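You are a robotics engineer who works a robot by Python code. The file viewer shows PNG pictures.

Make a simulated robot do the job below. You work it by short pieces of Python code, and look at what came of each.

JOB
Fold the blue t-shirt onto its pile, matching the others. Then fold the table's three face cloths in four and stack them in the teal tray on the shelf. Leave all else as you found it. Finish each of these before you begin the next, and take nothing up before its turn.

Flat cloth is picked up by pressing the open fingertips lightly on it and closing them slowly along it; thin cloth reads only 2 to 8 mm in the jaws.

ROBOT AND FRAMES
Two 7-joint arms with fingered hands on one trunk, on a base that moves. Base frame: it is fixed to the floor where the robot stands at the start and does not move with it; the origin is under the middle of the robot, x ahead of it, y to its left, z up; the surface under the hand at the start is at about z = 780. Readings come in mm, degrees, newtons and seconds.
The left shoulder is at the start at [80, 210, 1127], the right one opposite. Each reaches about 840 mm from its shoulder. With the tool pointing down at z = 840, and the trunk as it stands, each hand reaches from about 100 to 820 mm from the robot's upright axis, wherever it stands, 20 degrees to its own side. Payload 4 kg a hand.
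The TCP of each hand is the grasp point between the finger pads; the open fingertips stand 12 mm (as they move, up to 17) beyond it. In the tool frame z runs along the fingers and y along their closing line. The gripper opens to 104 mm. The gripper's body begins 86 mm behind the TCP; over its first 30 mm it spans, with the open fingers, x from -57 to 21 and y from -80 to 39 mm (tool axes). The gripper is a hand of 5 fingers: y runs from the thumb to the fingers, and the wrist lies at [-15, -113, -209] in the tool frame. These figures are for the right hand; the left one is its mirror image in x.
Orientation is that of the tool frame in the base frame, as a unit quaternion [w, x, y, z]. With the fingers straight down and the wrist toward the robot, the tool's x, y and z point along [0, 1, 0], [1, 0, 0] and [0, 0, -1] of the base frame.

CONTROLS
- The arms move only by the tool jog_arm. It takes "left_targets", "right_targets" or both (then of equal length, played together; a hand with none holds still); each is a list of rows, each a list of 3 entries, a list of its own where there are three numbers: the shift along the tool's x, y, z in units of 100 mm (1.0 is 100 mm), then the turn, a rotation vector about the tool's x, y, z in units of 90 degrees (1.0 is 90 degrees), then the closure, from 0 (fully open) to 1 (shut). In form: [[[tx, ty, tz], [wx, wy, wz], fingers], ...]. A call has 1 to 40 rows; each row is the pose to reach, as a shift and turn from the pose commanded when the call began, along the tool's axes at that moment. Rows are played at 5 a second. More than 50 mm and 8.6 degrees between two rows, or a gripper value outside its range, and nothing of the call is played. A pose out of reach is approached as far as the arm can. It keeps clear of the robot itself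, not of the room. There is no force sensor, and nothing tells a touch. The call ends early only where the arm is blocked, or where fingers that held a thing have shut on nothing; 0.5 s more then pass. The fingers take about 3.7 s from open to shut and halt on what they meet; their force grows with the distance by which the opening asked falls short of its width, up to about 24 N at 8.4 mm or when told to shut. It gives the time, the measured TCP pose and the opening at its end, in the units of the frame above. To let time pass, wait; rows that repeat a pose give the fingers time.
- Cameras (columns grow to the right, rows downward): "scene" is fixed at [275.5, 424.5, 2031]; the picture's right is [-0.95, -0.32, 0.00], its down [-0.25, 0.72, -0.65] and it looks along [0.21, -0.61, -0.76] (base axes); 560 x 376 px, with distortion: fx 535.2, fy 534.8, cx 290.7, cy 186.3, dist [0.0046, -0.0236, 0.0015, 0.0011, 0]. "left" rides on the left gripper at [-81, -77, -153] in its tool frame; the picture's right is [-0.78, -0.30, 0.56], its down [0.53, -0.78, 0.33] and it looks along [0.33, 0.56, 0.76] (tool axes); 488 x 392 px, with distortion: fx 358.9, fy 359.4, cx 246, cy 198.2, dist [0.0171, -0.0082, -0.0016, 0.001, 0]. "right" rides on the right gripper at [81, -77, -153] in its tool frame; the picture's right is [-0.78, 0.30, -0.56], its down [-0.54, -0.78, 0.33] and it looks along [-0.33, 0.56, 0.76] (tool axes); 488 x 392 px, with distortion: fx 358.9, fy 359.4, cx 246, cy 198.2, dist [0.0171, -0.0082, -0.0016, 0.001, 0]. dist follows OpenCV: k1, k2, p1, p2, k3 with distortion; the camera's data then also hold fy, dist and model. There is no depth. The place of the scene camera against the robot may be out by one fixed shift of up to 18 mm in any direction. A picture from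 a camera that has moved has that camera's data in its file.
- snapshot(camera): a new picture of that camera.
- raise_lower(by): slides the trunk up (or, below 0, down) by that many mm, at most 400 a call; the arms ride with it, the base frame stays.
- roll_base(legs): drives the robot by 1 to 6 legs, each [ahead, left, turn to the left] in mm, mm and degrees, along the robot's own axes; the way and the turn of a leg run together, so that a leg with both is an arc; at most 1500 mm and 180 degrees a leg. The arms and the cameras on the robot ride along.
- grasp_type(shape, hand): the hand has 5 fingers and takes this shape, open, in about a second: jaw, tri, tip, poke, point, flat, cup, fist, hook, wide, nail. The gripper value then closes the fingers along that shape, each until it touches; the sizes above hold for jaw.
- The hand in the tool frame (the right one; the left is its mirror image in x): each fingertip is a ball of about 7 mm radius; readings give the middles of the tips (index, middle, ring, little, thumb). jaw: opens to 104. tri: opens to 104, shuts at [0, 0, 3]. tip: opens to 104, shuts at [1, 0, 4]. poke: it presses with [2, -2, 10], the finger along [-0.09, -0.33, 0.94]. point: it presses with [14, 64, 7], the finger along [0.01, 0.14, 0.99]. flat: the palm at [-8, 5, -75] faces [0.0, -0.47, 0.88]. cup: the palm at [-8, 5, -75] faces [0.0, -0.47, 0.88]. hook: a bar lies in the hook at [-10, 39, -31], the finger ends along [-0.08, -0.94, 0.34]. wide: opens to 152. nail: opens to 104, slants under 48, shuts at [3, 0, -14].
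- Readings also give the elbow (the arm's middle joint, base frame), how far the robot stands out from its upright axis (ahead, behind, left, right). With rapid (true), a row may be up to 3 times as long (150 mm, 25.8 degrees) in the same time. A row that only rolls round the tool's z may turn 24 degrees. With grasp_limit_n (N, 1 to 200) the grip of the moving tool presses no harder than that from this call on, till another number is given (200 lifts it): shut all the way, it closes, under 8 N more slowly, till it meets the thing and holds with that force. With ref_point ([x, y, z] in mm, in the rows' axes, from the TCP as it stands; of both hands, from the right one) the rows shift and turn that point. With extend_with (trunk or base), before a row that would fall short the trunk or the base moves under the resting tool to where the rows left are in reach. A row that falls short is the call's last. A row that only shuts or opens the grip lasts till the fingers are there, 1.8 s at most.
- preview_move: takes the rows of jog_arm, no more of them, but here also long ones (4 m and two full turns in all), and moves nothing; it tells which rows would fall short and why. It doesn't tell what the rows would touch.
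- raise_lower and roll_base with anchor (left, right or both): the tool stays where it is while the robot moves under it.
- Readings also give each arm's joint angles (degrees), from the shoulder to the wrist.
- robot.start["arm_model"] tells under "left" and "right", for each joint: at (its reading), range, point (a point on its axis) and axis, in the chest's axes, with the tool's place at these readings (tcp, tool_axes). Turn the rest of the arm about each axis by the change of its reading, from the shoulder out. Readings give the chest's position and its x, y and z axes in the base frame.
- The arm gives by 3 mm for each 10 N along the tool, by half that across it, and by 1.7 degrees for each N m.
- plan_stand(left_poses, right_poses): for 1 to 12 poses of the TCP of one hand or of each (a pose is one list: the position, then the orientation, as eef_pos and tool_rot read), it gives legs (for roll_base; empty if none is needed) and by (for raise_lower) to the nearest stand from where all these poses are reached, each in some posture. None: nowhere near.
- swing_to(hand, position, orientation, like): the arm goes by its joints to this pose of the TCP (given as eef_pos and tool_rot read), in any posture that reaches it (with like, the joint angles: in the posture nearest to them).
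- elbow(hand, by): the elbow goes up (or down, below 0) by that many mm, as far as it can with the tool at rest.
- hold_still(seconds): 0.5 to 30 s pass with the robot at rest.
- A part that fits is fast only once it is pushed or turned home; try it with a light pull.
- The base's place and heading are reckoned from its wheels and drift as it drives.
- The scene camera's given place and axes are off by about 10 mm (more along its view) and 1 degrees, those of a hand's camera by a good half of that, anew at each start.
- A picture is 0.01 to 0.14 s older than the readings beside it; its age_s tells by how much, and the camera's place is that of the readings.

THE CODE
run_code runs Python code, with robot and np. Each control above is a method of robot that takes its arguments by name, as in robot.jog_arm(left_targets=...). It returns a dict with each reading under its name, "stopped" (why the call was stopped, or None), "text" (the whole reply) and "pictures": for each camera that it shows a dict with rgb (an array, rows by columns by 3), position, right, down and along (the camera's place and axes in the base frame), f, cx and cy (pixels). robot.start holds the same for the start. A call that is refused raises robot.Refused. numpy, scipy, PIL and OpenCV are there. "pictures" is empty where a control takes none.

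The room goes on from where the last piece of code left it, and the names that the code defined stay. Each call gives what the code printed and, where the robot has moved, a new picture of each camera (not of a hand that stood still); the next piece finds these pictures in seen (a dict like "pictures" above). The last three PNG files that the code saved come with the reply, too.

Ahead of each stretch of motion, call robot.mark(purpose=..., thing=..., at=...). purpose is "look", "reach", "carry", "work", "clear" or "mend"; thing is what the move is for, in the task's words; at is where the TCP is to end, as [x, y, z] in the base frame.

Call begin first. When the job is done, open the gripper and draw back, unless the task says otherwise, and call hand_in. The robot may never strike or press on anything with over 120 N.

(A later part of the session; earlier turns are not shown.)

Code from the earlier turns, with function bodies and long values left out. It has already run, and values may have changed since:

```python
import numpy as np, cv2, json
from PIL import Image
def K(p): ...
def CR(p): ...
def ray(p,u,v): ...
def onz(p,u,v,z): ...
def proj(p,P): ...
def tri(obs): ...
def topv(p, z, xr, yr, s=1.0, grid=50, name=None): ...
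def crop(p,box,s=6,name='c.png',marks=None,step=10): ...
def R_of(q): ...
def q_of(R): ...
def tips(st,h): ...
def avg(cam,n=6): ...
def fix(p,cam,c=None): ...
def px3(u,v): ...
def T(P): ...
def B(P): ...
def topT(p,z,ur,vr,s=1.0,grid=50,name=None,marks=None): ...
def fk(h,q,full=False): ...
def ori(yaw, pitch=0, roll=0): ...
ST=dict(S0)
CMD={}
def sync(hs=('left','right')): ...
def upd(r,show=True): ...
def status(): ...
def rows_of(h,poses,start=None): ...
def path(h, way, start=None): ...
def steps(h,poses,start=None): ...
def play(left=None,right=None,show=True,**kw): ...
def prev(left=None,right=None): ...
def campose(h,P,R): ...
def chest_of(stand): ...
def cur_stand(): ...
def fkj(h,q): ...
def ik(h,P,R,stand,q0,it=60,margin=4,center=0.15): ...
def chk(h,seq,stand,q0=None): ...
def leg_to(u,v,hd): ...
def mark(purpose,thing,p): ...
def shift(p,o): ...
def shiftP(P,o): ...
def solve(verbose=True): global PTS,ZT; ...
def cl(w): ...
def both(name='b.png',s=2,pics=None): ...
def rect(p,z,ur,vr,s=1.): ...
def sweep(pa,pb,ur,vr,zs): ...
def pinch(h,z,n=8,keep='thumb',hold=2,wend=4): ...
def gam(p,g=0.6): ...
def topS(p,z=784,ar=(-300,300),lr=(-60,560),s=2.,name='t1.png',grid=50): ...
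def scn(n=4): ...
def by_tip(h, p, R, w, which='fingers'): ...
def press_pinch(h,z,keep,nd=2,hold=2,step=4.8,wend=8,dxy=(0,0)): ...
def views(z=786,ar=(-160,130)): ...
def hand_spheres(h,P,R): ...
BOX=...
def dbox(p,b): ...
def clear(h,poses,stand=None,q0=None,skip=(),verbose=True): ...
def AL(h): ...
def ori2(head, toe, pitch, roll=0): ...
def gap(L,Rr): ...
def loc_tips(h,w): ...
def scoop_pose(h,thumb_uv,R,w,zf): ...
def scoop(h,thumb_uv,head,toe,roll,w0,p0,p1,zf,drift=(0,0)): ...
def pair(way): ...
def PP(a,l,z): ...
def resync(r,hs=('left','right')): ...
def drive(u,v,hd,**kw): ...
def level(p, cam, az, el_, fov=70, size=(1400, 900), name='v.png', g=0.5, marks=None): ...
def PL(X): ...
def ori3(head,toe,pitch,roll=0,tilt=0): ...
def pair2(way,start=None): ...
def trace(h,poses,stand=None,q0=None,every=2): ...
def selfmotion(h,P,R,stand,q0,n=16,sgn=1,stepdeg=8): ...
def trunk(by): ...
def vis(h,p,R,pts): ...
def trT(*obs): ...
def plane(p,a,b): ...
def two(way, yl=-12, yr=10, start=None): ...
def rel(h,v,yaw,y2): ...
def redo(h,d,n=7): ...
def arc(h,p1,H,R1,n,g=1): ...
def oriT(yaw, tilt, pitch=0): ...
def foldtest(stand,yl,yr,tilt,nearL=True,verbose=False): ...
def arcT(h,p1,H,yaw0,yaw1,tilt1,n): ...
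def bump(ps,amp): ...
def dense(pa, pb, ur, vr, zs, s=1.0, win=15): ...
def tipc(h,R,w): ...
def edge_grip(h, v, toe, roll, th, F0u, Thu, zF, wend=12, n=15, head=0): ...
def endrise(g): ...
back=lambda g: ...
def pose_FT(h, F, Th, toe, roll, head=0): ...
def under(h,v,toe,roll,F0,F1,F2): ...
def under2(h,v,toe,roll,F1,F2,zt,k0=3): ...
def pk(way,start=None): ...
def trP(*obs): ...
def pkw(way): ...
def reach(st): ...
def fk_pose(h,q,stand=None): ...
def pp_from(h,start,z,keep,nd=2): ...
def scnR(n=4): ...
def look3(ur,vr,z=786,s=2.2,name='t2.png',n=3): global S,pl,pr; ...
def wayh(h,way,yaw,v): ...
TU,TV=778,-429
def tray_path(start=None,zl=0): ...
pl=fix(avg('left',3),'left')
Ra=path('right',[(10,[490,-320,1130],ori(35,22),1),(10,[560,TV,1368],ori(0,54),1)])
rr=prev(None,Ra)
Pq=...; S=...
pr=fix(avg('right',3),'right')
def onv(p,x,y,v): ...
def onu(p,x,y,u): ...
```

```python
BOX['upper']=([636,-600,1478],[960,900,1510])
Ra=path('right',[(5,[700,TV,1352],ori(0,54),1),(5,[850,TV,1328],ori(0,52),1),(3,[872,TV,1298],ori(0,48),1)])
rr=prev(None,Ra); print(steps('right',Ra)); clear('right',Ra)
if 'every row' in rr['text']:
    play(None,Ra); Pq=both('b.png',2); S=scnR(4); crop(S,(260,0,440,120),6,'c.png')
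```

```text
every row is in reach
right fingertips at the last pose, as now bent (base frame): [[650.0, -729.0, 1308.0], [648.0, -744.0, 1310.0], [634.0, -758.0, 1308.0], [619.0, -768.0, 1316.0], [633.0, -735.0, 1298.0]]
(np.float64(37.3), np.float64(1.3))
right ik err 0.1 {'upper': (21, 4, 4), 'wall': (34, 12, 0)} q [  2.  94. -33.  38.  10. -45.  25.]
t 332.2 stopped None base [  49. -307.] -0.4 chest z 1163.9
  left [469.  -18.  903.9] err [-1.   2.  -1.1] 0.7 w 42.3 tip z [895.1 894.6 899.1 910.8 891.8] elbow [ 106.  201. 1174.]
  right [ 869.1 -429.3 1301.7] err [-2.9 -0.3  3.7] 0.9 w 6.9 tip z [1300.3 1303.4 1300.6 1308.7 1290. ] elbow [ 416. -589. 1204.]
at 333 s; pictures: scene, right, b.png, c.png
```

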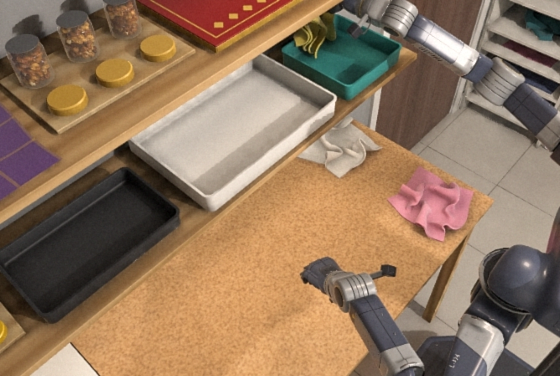

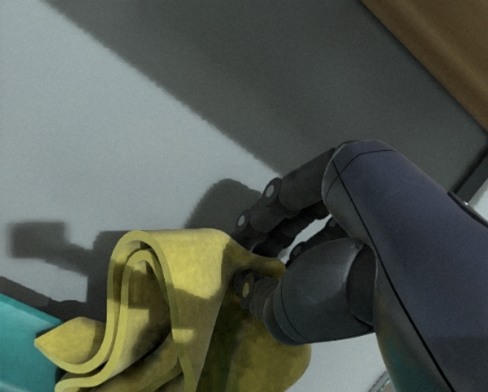

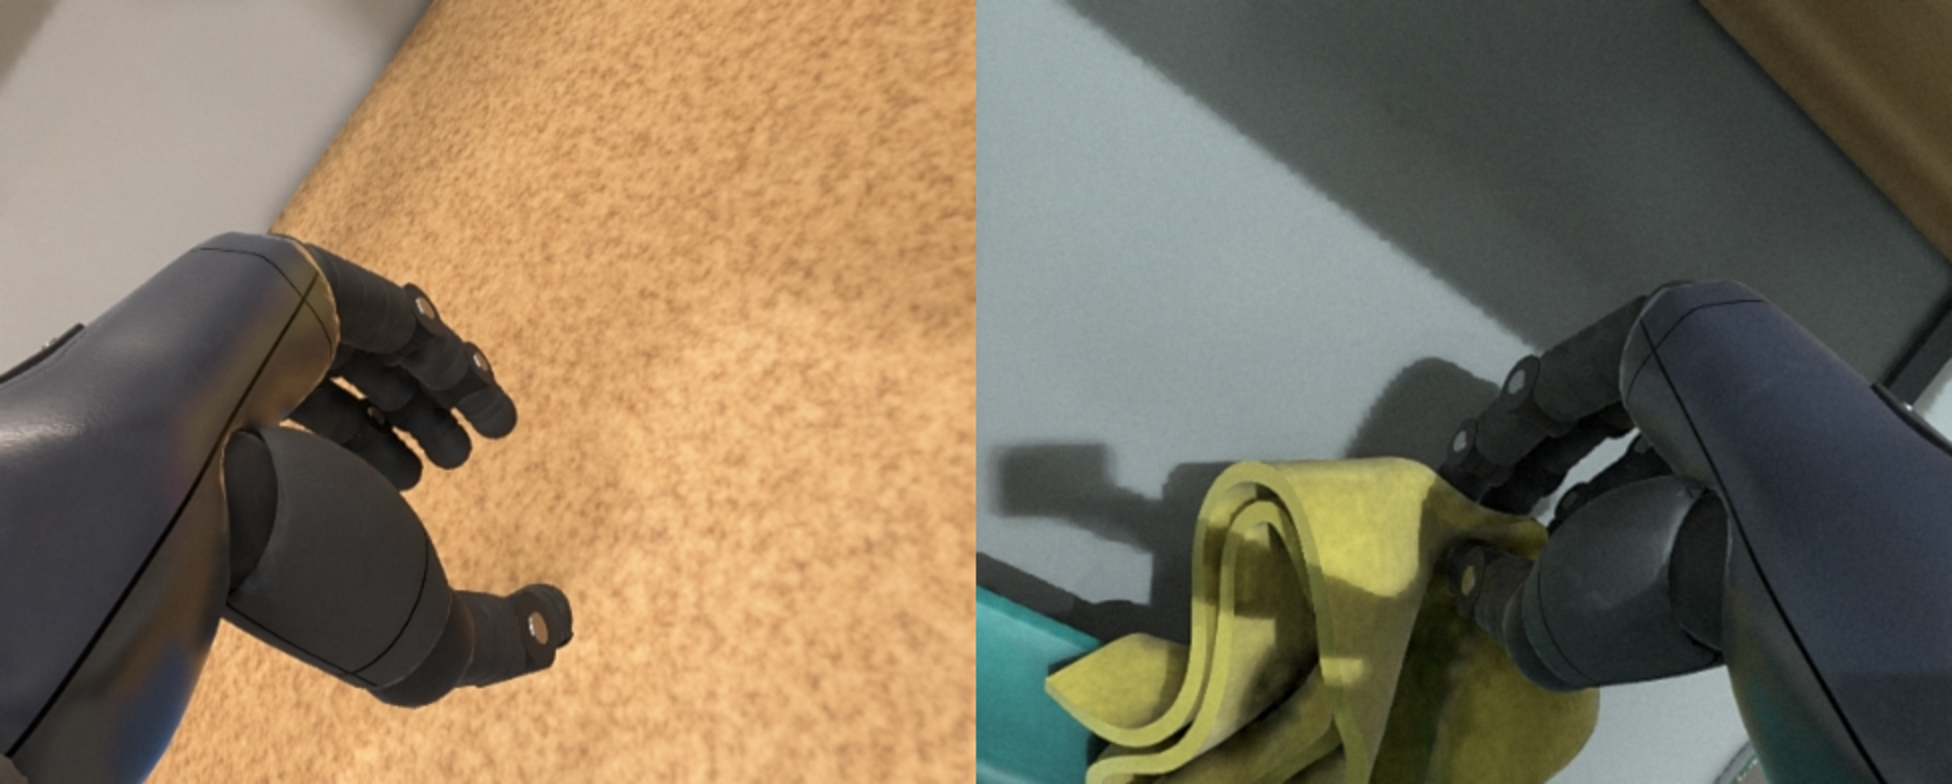

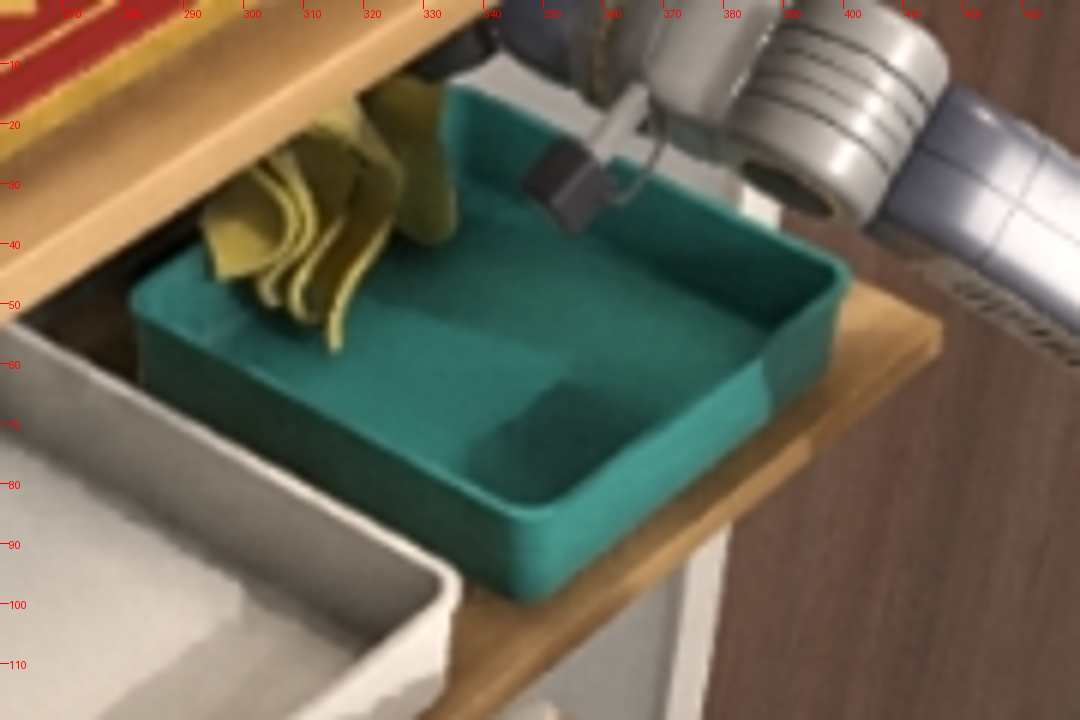

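```python
for z in (1180,1190,1200): print(z,[T(onz(S,x,y,z)).round()[:2].tolist() for x,y in ((315,58),(309,53),(304,50),(333,40),(322,37))])
pr=fix(Pq['right'],'right')
print(trT((S,295.5,45.5),(pr,35,342)),trT((S,304,50),(pr,57,388)))
print(T(tips(ST,'right')).round())
```

```text
1180 [[833.0, -393.0], [859.0, -399.0], [877.0, -400.0], [848.0, -486.0], [879.0, -477.0]]
1190 [[824.0, -382.0], [850.0, -388.0], [868.0, -389.0], [839.0, -474.0], [870.0, -466.0]]
1200 [[815.0, -372.0], [841.0, -378.0], [859.0, -379.0], [830.0, -463.0], [861.0, -454.0]]
(array([ 873.3, -362.1, 1215.3]), array([1., 1.])) (array([ 863.4, -382.2, 1199.6]), array([2.9, 2.9]))
[[ 879. -421. 1307.]
 [ 883. -439. 1310.]
 [ 876. -457. 1308.]
 [ 866. -473. 1316.]
 [ 866. -434. 1297.]]
at 333 s; pictures: none, as the robot has not moved
```

```python
Ra=path('right',[(3,[895,TV,1300],ori(0,55),1),(2,[892,TV,1276],ori(0,51),1),(4,[830,TV,1247],ori(0,40),1),(6,[740,TV,1210],ori(0,20),1)])
rr=prev(None,Ra); print(steps('right',Ra)); clear('right',Ra)
if 'every row' in rr['text']:
    play(None,Ra); Pq=both('b.png',2); S=scnR(4); crop(S,(260,0,440,120),6,'c.png')
```

```text
every row is in reach
right fingertips at the last pose, as now bent (base frame): [[531.0, -676.0, 1213.0], [529.0, -695.0, 1213.0], [514.0, -708.0, 1215.0], [504.0, -720.0, 1227.0], [511.0, -682.0, 1210.0]]
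(np.float64(21.3), np.float64(3.3))
right ik err 0.0 {'shelf': (37, 13, 7), 'wall': (17, 4, 0), 'tray_near': (0, 13, 7)} q [ 12.  90. -39.  65.  29. -86.  28.]
t 336.1 stopped None base [  49. -307.] -0.4 chest z 1164.2
  left [469.2 -17.9 903.7] err [-0.8  2.1 -1.3] 0.7 w 42.3 tip z [894.9 894.4 898.9 910.6 891.6] elbow [ 107.  201. 1174.]
  right [ 737.2 -429.  1212.4] err [-2.8  0.   2.4] 0.7 w 3.8 tip z [1206.2 1205.7 1208.3 1219.3 1201. ] elbow [ 401. -636. 1193.]
at 336 s; pictures: scene, right, b.png, c.png
```

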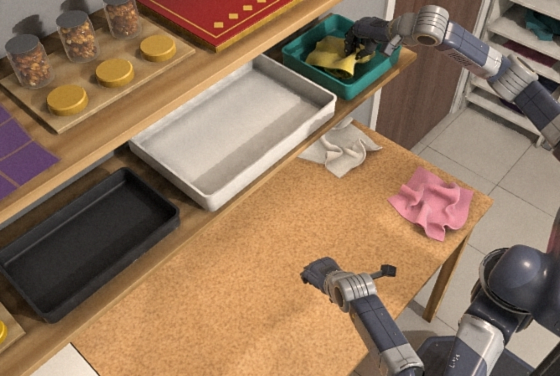

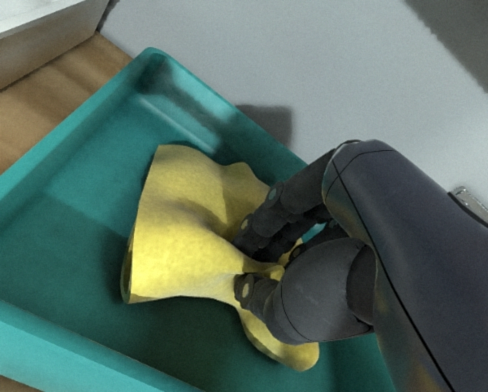

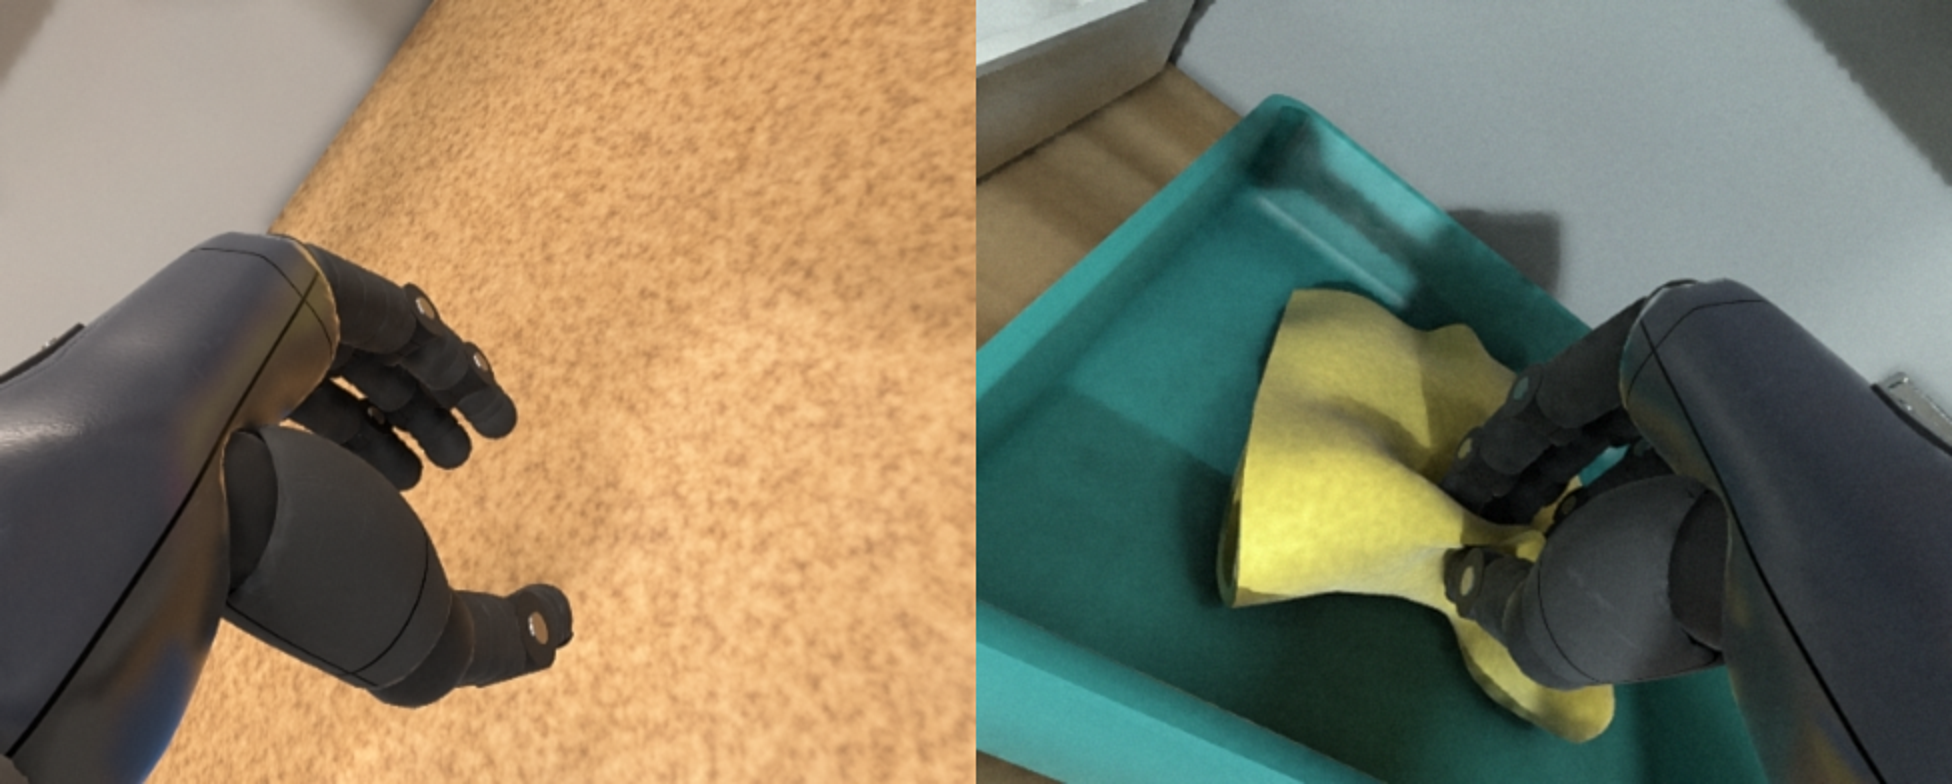

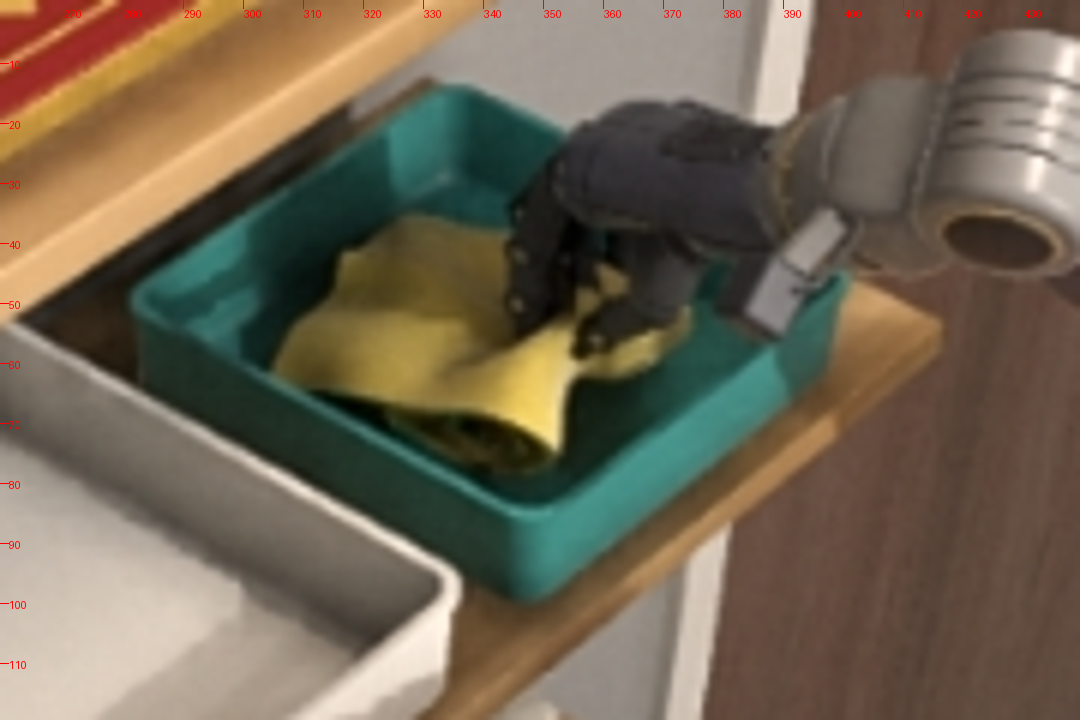

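```python
S=scnR(10); pr=fix(avg('right',6),'right')
A=topT(gam(pr,.6),1195,(650,900),(-560,-300),s=3); C=topT(gam(S,.6),1195,(650,900),(-560,-300),s=3)
I=Image.new('RGB',(A.width*2,A.height)); I.paste(A,(0,0)); I.paste(C,(A.width,0)); I.save('t2.png')
crop(gam(S,.5),(295,25,385,90),12,'c.png'); crop(gam(pr,.55),(90,120,340,385),4,'d.png',step=20)
```

```text
at 336 s; pictures: t2.png, c.png, d.png
```

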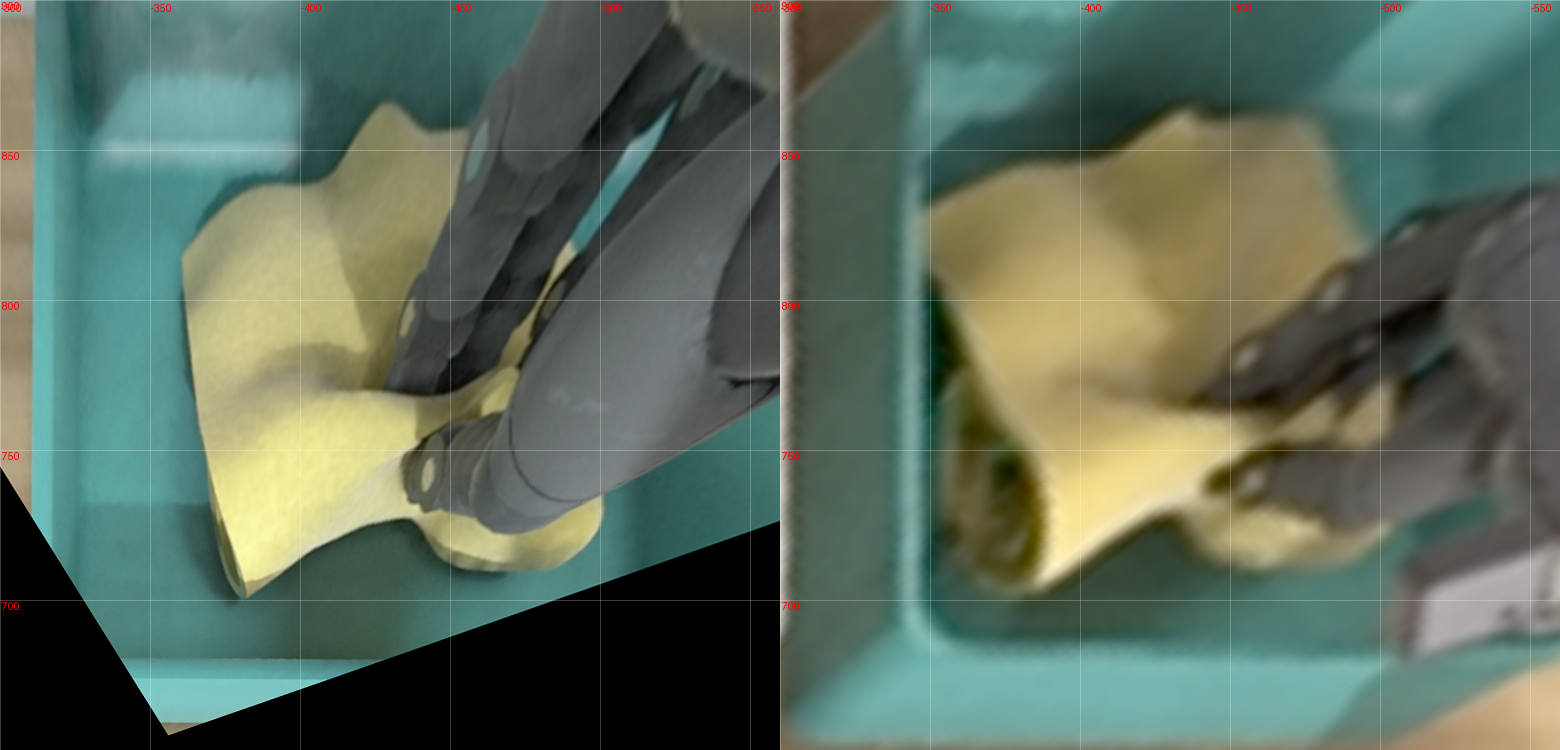

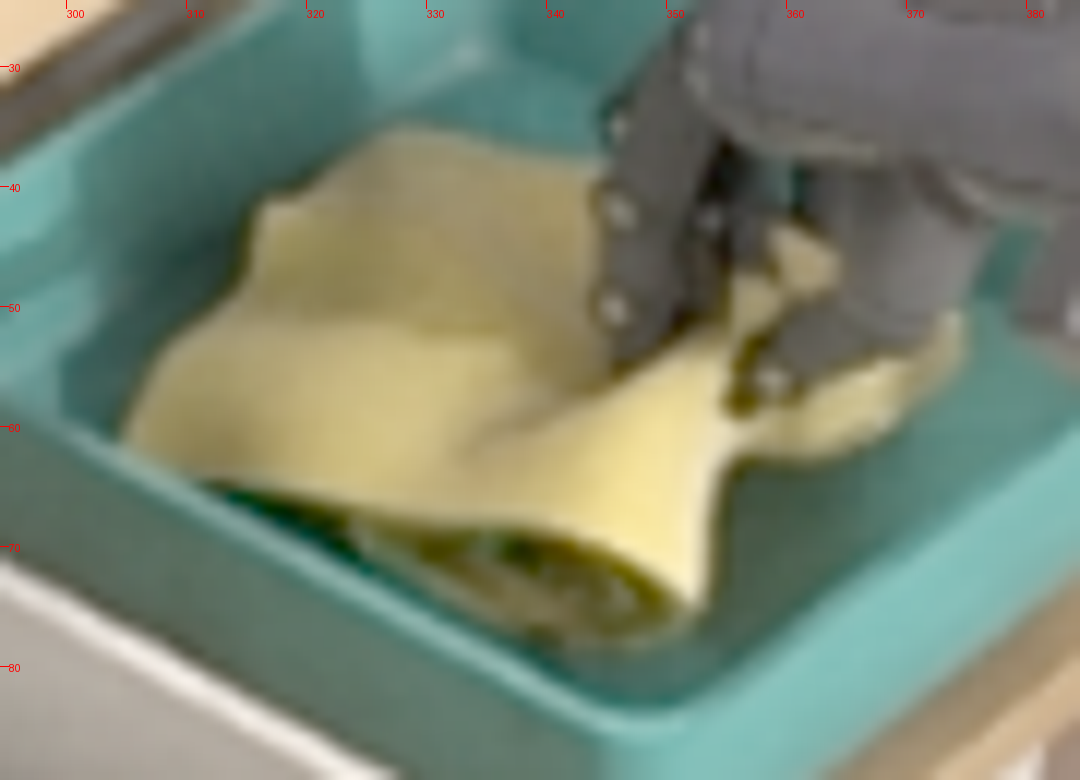

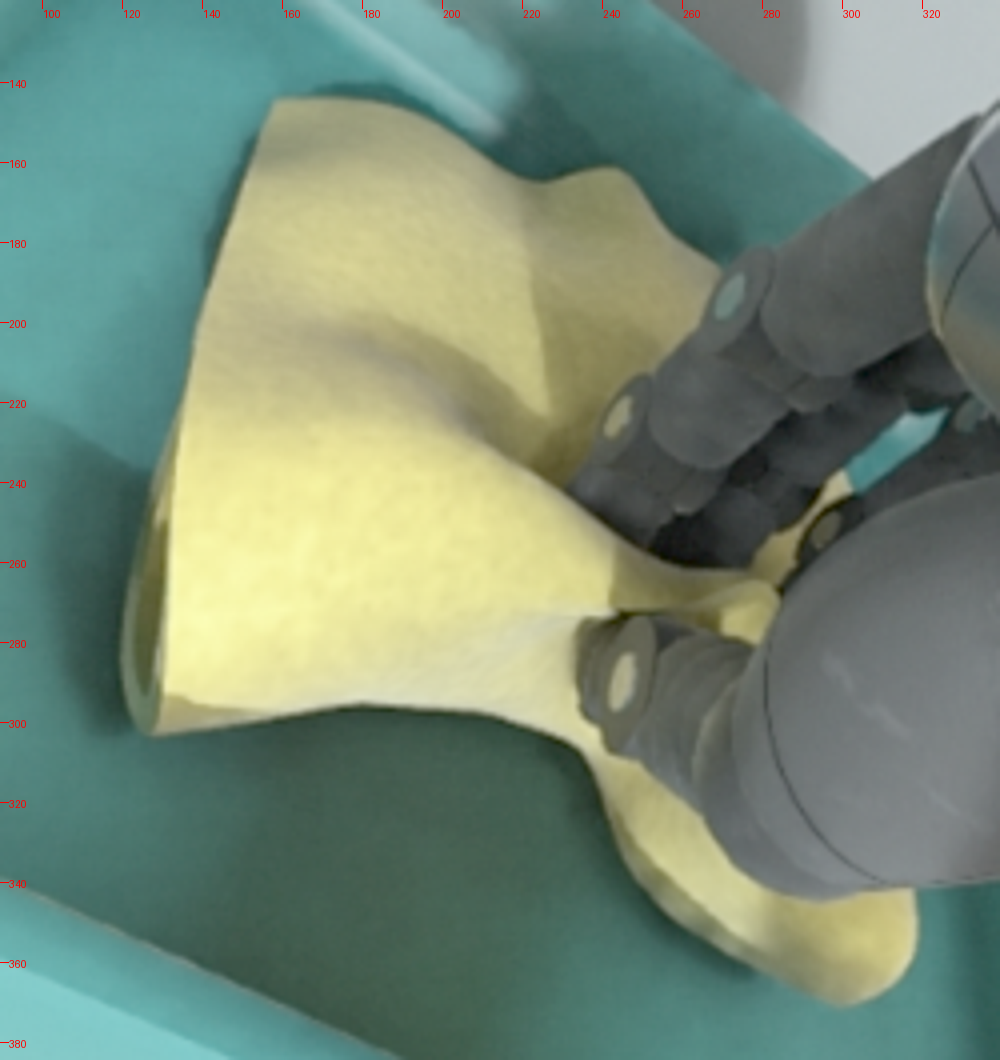

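```python
mark('clear','yellow face cloth',[700,TV,1300])
Ra=path('right',[(6,[742,TV,1214],ori(0,19),cl(36)),(1,[742,TV,1216],ori(0,19),cl(38)),(3,[735,TV,1255],ori(0,18),cl(42)),(3,[705,TV-15,1295],ori(0,16),cl(44))])
rr=prev(None,Ra); print(steps('right',Ra)); clear('right',Ra)
def tray_look(z=1195):
    global S,pr
    S=scnR(10); pr=fix(avg('right',6),'right')
    A=topT(gam(pr,.6),z,(650,900),(-560,-300),s=3); C=topT(gam(S,.6),z,(650,900),(-560,-300),s=3)
    I=Image.new('RGB',(A.width*2,A.height)); I.paste(A,(0,0)); I.paste(C,(A.width,0)); I.save('t2.png')
    crop(gam(S,.5),(280,10,400,100),10,'c.png'); crop(gam(pr,.6),(0,0,488,392),3,'d.png',step=20)
if 'every row' in rr['text']:
    play(None,Ra); tray_look()
```

```text
every row is in reach
right fingertips at the last pose, as now bent (base frame): [[490.0, -679.0, 1296.0], [486.0, -696.0, 1296.0], [474.0, -707.0, 1299.0], [465.0, -721.0, 1310.0], [470.0, -683.0, 1293.0]]
(np.float64(22.5), np.float64(0.7))
right ik err 0.1 {'shelf': (40, 0, 7), 'upper': (23, 12, 8), 'tray_near': (1, 0, 7)} q [ 14. 106. -41.  55.  43. -93.  26.]
t 338.9 stopped None base [  49. -307.] -0.4 chest z 1163.0
  left [468.9 -18.  904. ] err [-1.1  2.  -1. ] 0.7 w 42.3 tip z [895.2 894.7 899.2 910.9 891.9] elbow [ 106.  201. 1173.]
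  right [ 701.8 -445.4 1297.4] err [-3.2 -1.4  2.4] 0.7 w 43.0 tip z [1294.4 1294.5 1298.9 1311.  1279.3] elbow [ 393. -624. 1253.]
at 339 s; pictures: scene, right, t2.png, c.png, d.png
```

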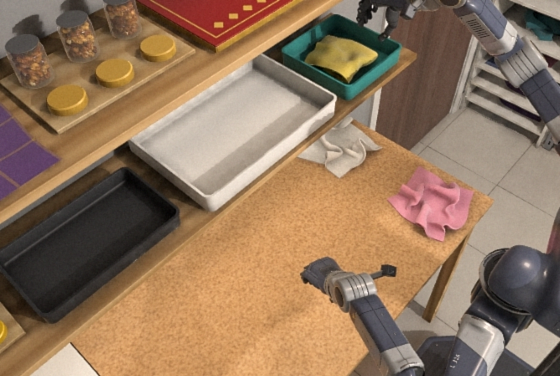

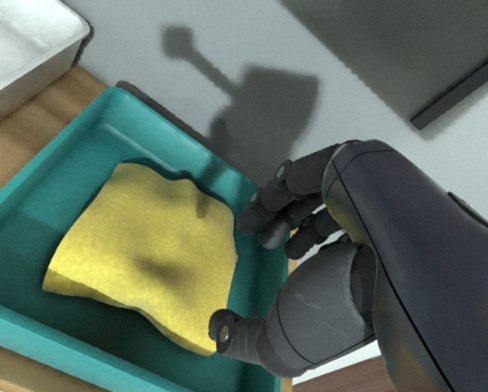

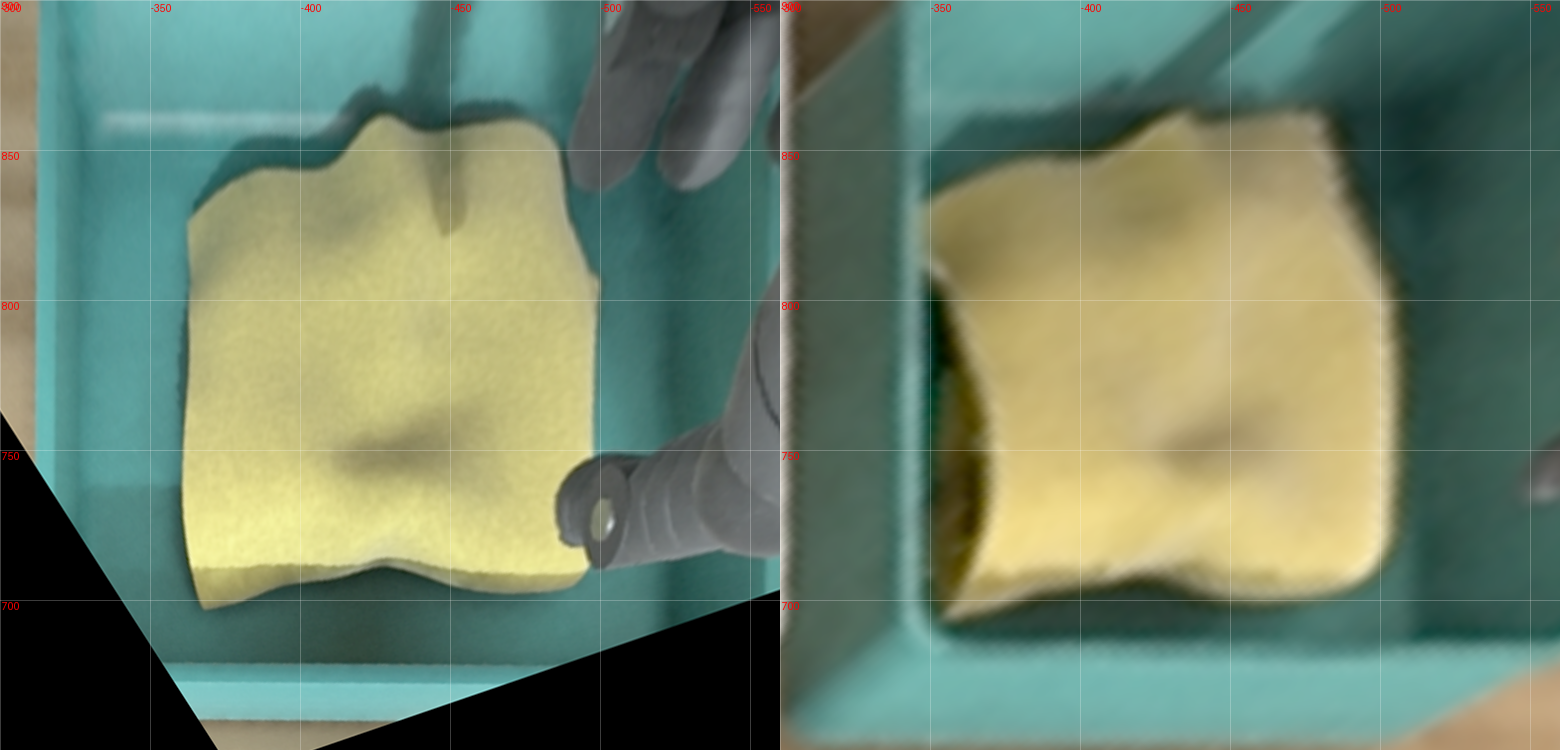

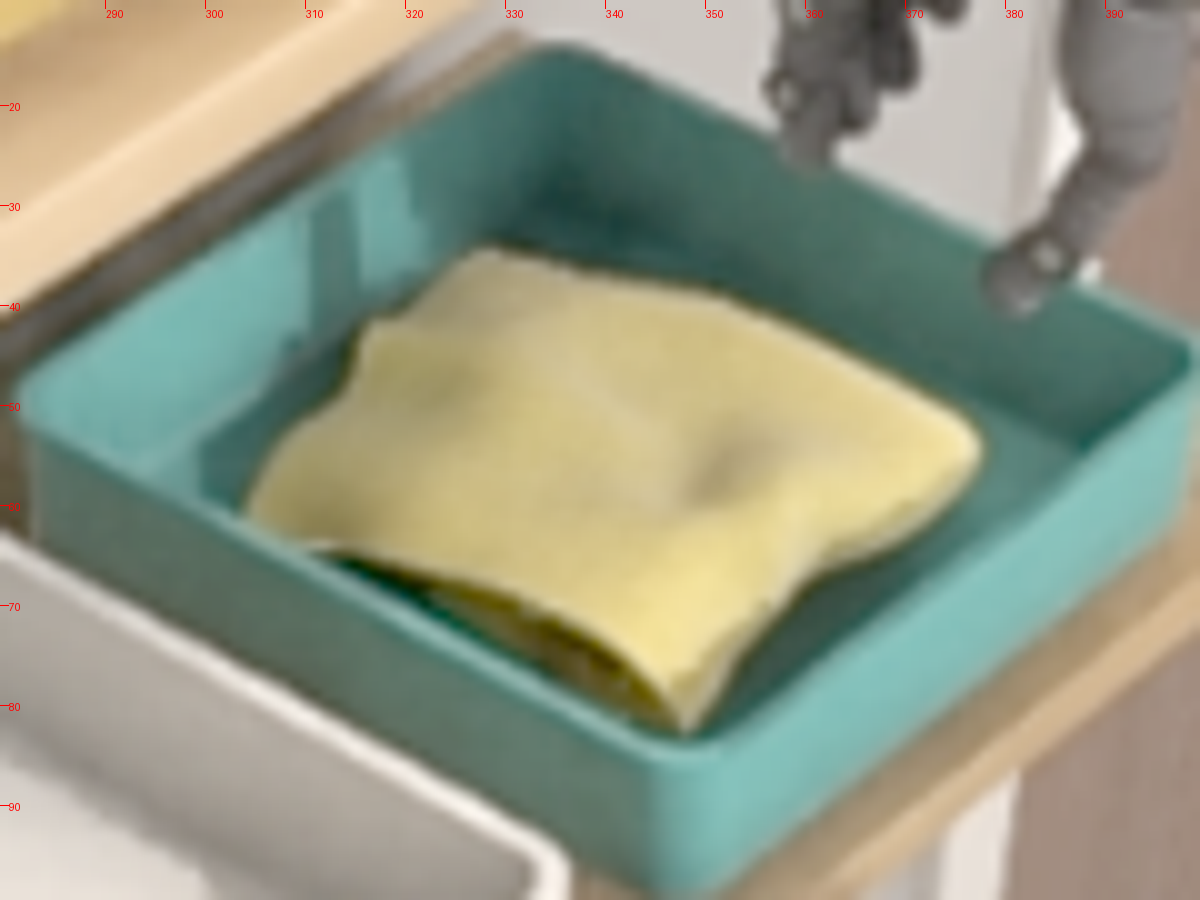

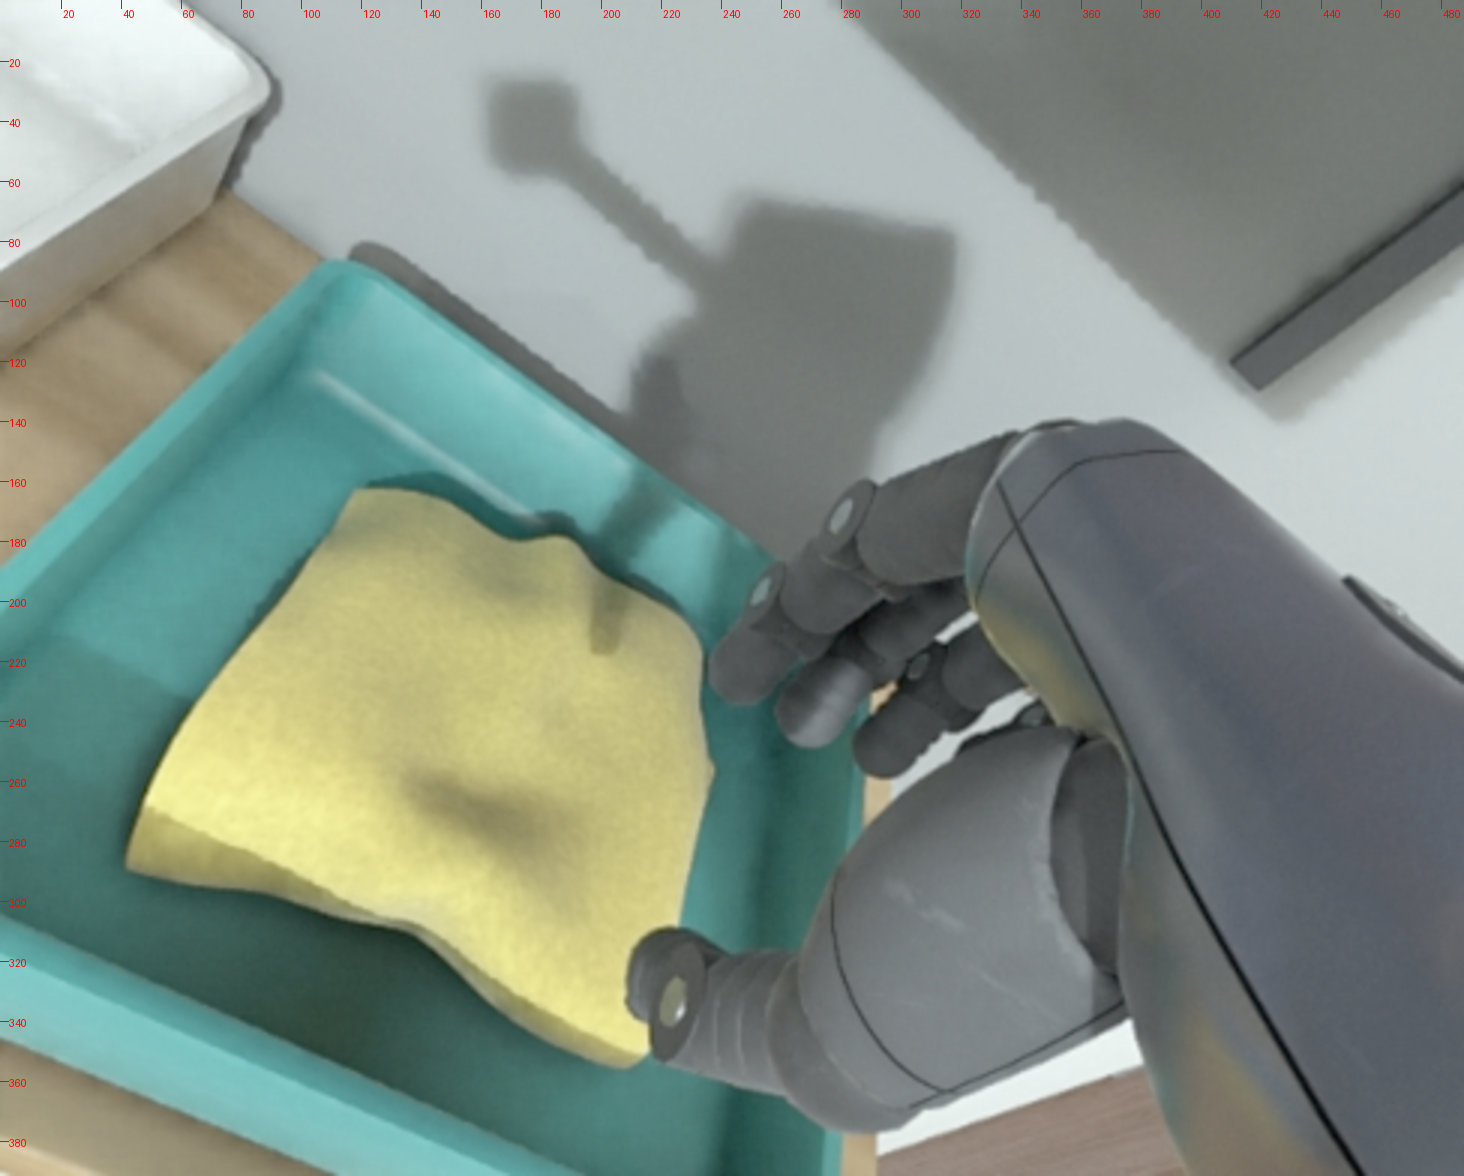

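```python
def stack(cam,n):
    ps=[robot.snapshot(camera=cam)['pictures'][cam] for _ in range(n)]
    return np.mean([q['rgb'].astype(float) for q in ps],0)
M=stack('scene',40)
def enh(M,box,s=16,g=.45,name='c.png',k=1.2):
    a=M[box[1]:box[3],box[0]:box[2]]/255
    a=np.clip(a,0,1)**g
    a=cv2.resize(a,None,fx=s,fy=s,interpolation=cv2.INTER_LANCZOS4)
    a=a+k*(a-cv2.GaussianBlur(a,(0,0),s*1.0))
    lo,hi=np.percentile(a,0.3),np.percentile(a,99.5)
    Image.fromarray((np.clip((a-lo)/(hi-lo),0,1)*255).astype(np.uint8)).save(name)
enh(M,(298,50,362,92),20)
print('near-left',trT((S,348,82.5),(pr,41.5,289)),'far-left',trT((S,304,62),(pr,117,162.5)),'far bump',trT((S,316.5,41.5),(pr,187,178)),'far-right',trT((S,328,34),(pr,231,207)),'dimple',trT((S,353,55.5),(pr,158,271)),'poke',trT((S,350.5,39),(pr,238,256)))
print('poke before/after',trT((fix(Pq['right'],'right'),300,238),(pr,238,256)))
Mr=stack('right',10); enh(Mr,(20,140,260,370),5,g=.8,name='d.png',k=1.0)
```

```text
near-left (array([ 703.3, -367.9, 1182.6]), array([0.3, 0.3])) far-left (array([ 843.4, -361.6, 1178.8]), array([0.6, 0.6])) far bump (array([ 853.1, -422.7, 1203.9]), array([1.8, 1.8])) far-right (array([ 861.5, -480.1, 1195.5]), array([0.4, 0.4])) dimple (array([ 735. , -425.6, 1215.7]), array([1.2, 1.2])) poke (array([ 797.4, -494.6, 1202.9]), array([1.1, 1.1]))
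poke before/after (array([ 813.2, -495. , 1194.2]), array([7.8, 7.8]))
at 339 s; pictures: c.png, d.png
```

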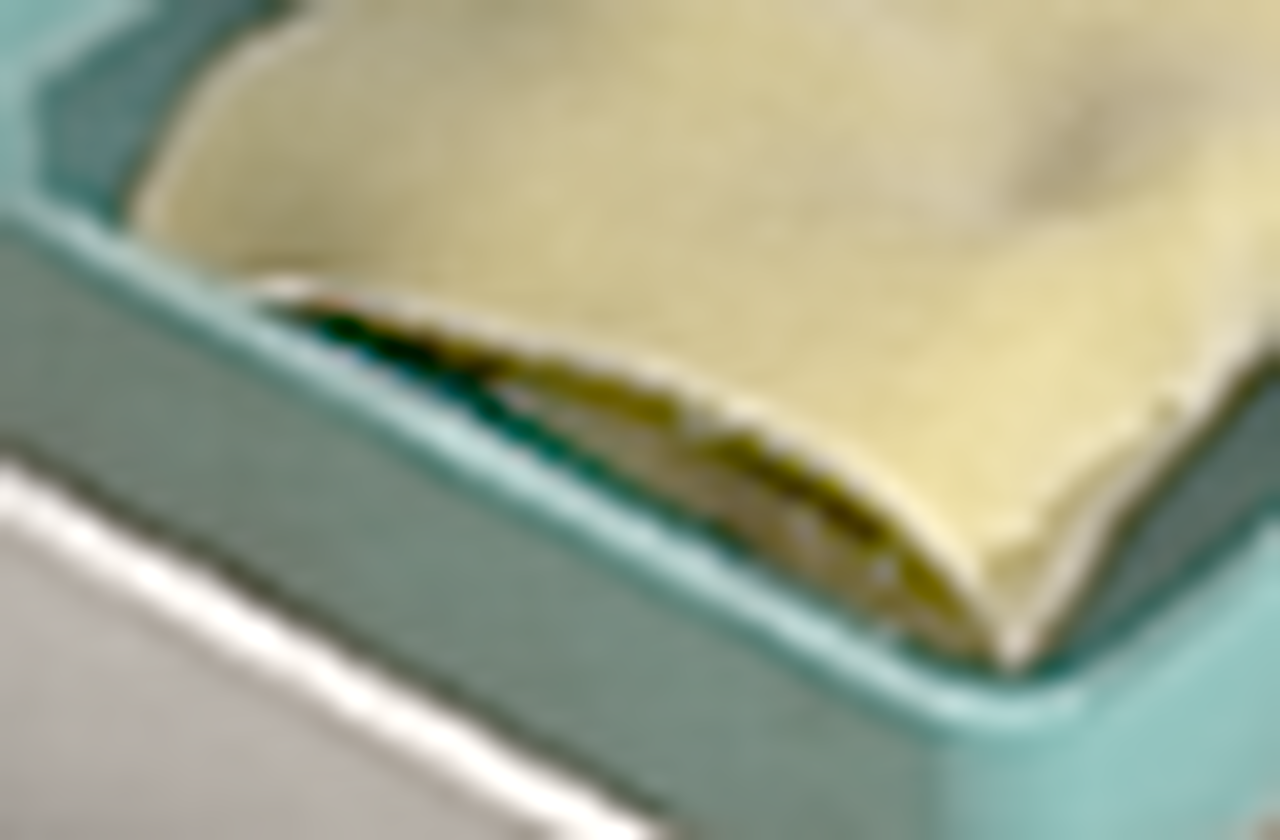

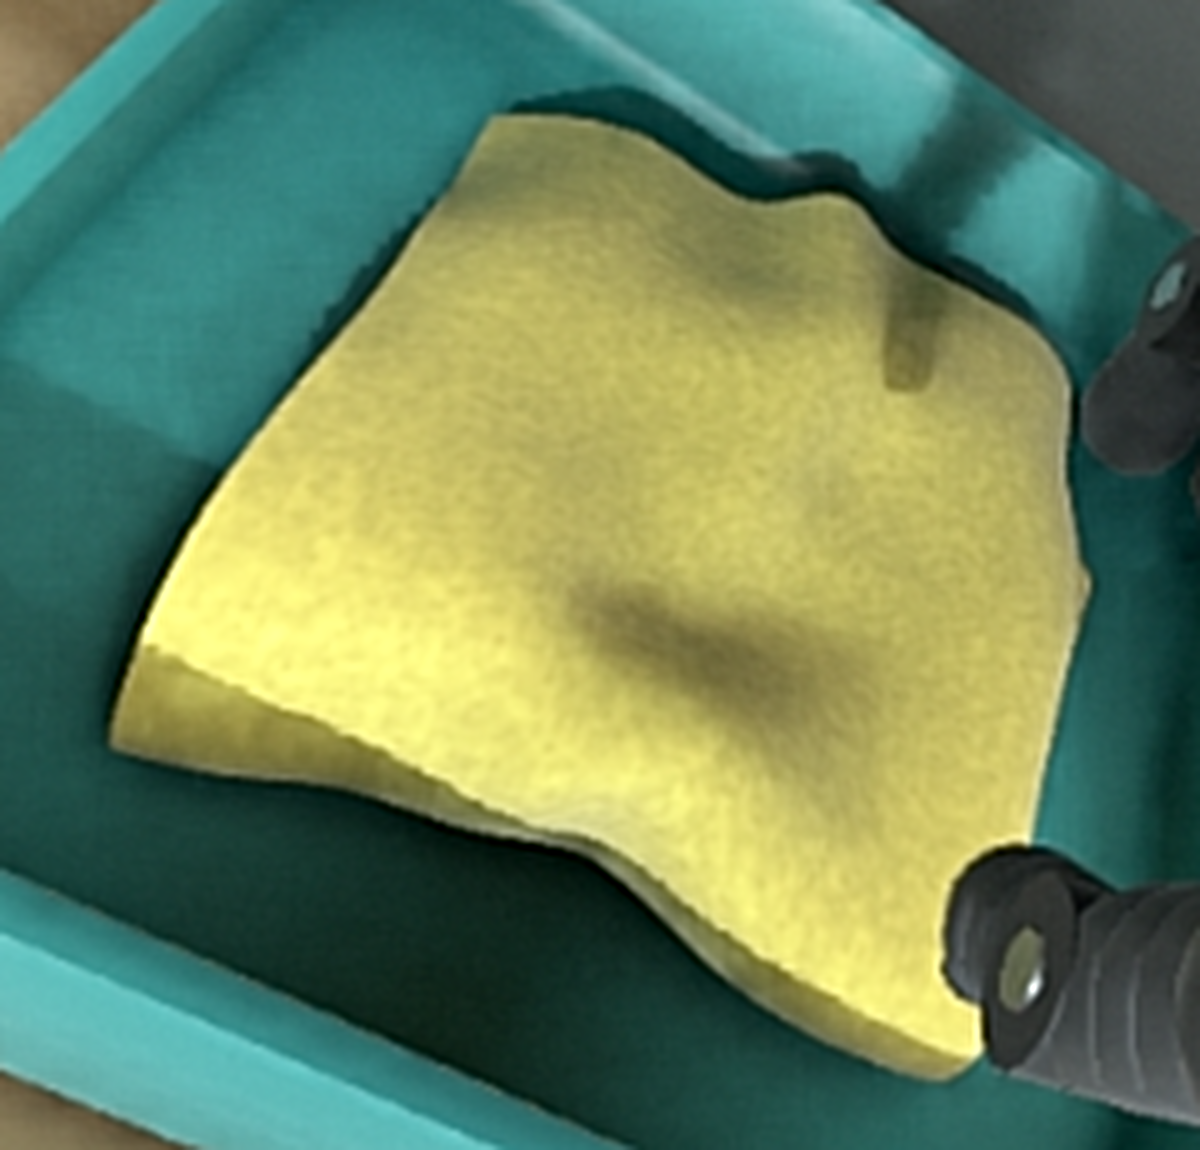

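```python
P=np.array(ST['right_eef_pos']); R=R_of(ST['right_tool_rot'])
tp=tips(ST,'right'); print(np.array(ST['right_fingertips']).round(1))
pts=[P+R@np.array([0,y,z]) for y in (-20,-40,-60,-80) for z in (0,-20,-40,-60)]
S=scnR(8)
crop(gam(S,.6),(345,0,425,50),14,'c.png',marks=np.vstack([proj(S,tp),proj(S,np.array(pts))]))
# the left hand, seen from the side by the scene camera
Pl=np.array(ST['left_eef_pos']); Rl=R_of(ST['left_tool_rot'])
# silhouette in the hand's own camera, cut with the thumb's plane x=0
def onx(p,x,y,x0=0):
    d=R.T@ray(p,x,y); o=R.T@(np.array(p['position'])-P); return (o+d*(x0-o[0])/d[0]).round()
print([onx(pr,x,y).tolist() for x,y in ((209,330),(220,353),(240,359),(260,365),(285,377),(320,367),(350,353),(378,340))])
```

```text
[[  6.7  28.4   4.3]
 [-10.8  29.    4.3]
 [-28.1  29.   -0.4]
 [-42.5  31.5 -12.4]
 [ -0.1 -29.2   2.9]]
[[0.0, -31.0, 17.0], [0.0, -43.0, -3.0], [0.0, -45.0, -21.0], [0.0, -47.0, -36.0], [0.0, -51.0, -52.0], [0.0, -47.0, -68.0], [0.0, -43.0, -79.0], [0.0, -39.0, -88.0]]
at 339 s; pictures: c.png
```

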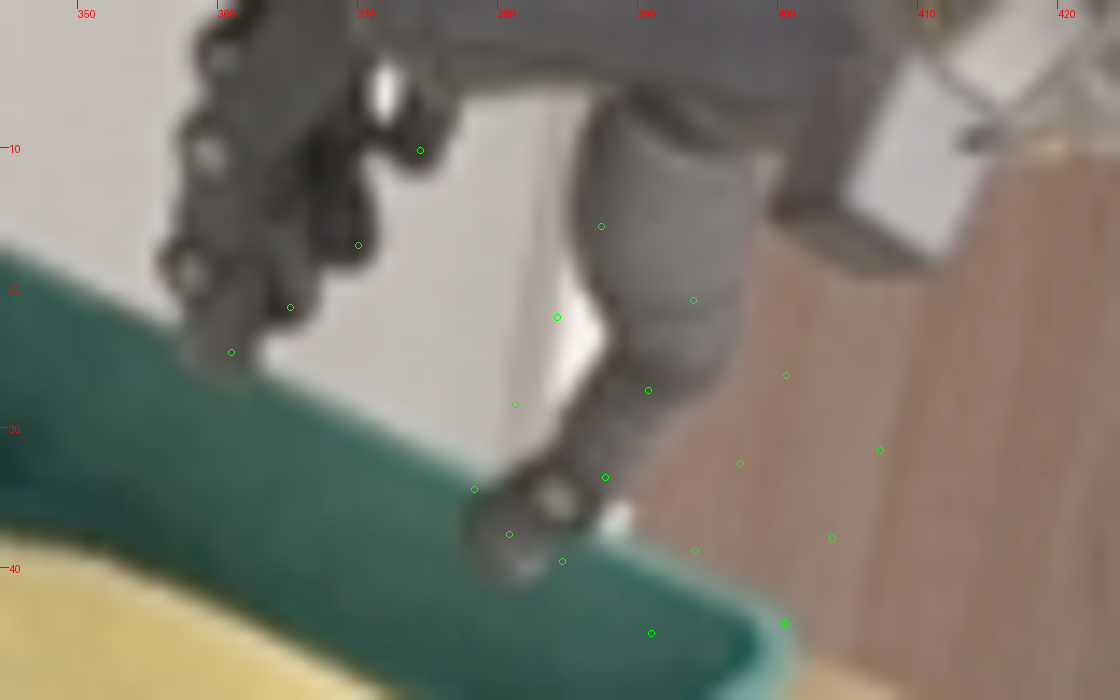

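```python
mark('mend','yellow face cloth',[724,TV,1195])
E=np.array([3,0,-2.4])   # the arm's sag there
Rg=ori(0,12)
Ra=path('right',[(4,np.array([726,TV,1240])+E,Rg,cl(34)),(4,np.array([724,TV,1195])+E,Rg,cl(34))])
rr=prev(None,Ra); print(steps('right',Ra)); clear('right',Ra)
if 'every row' in rr['text']:
    play(None,Ra); tray_look(1190); print(T(tips(ST,'right')).round(1))
```

```text
every row is in reach
right fingertips at the last pose, as now bent (base frame): [[534.0, -680.0, 1197.0], [528.0, -695.0, 1197.0], [521.0, -711.0, 1201.0], [514.0, -724.0, 1213.0], [479.0, -663.0, 1185.0]]
(np.float64(21.3), np.float64(1.0))
right ik err 0.1 {'shelf': (29, 7, 0), 'upper': (24, 2, 9), 'tray_near': (-9, 7, 7)} q [ 16.  97. -52.  60.  46. -87.  32.]
t 340.8 stopped None base [  49. -307.] -0.4 chest z 1163.6
  left [469.  -18.  903.9] err [-1.   2.  -1.1] 0.7 w 42.3 tip z [895.1 894.6 899.1 910.8 891.8] elbow [ 106.  201. 1174.]
  right [ 724.8 -429.5 1196. ] err [-2.2 -0.5  3.4] 0.8 w 34.6 tip z [1191.1 1190.4 1194.1 1206.4 1181.3] elbow [ 405. -627. 1198.]
[[ 749.1 -423.5 1198.1]
 [ 748.6 -440.6 1197.4]
 [ 748.7 -456.9 1201.1]
 [ 748.6 -472.5 1213.4]
 [ 702.2 -430.  1188.3]]
at 341 s; pictures: scene, right, t2.png, c.png, d.png
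```

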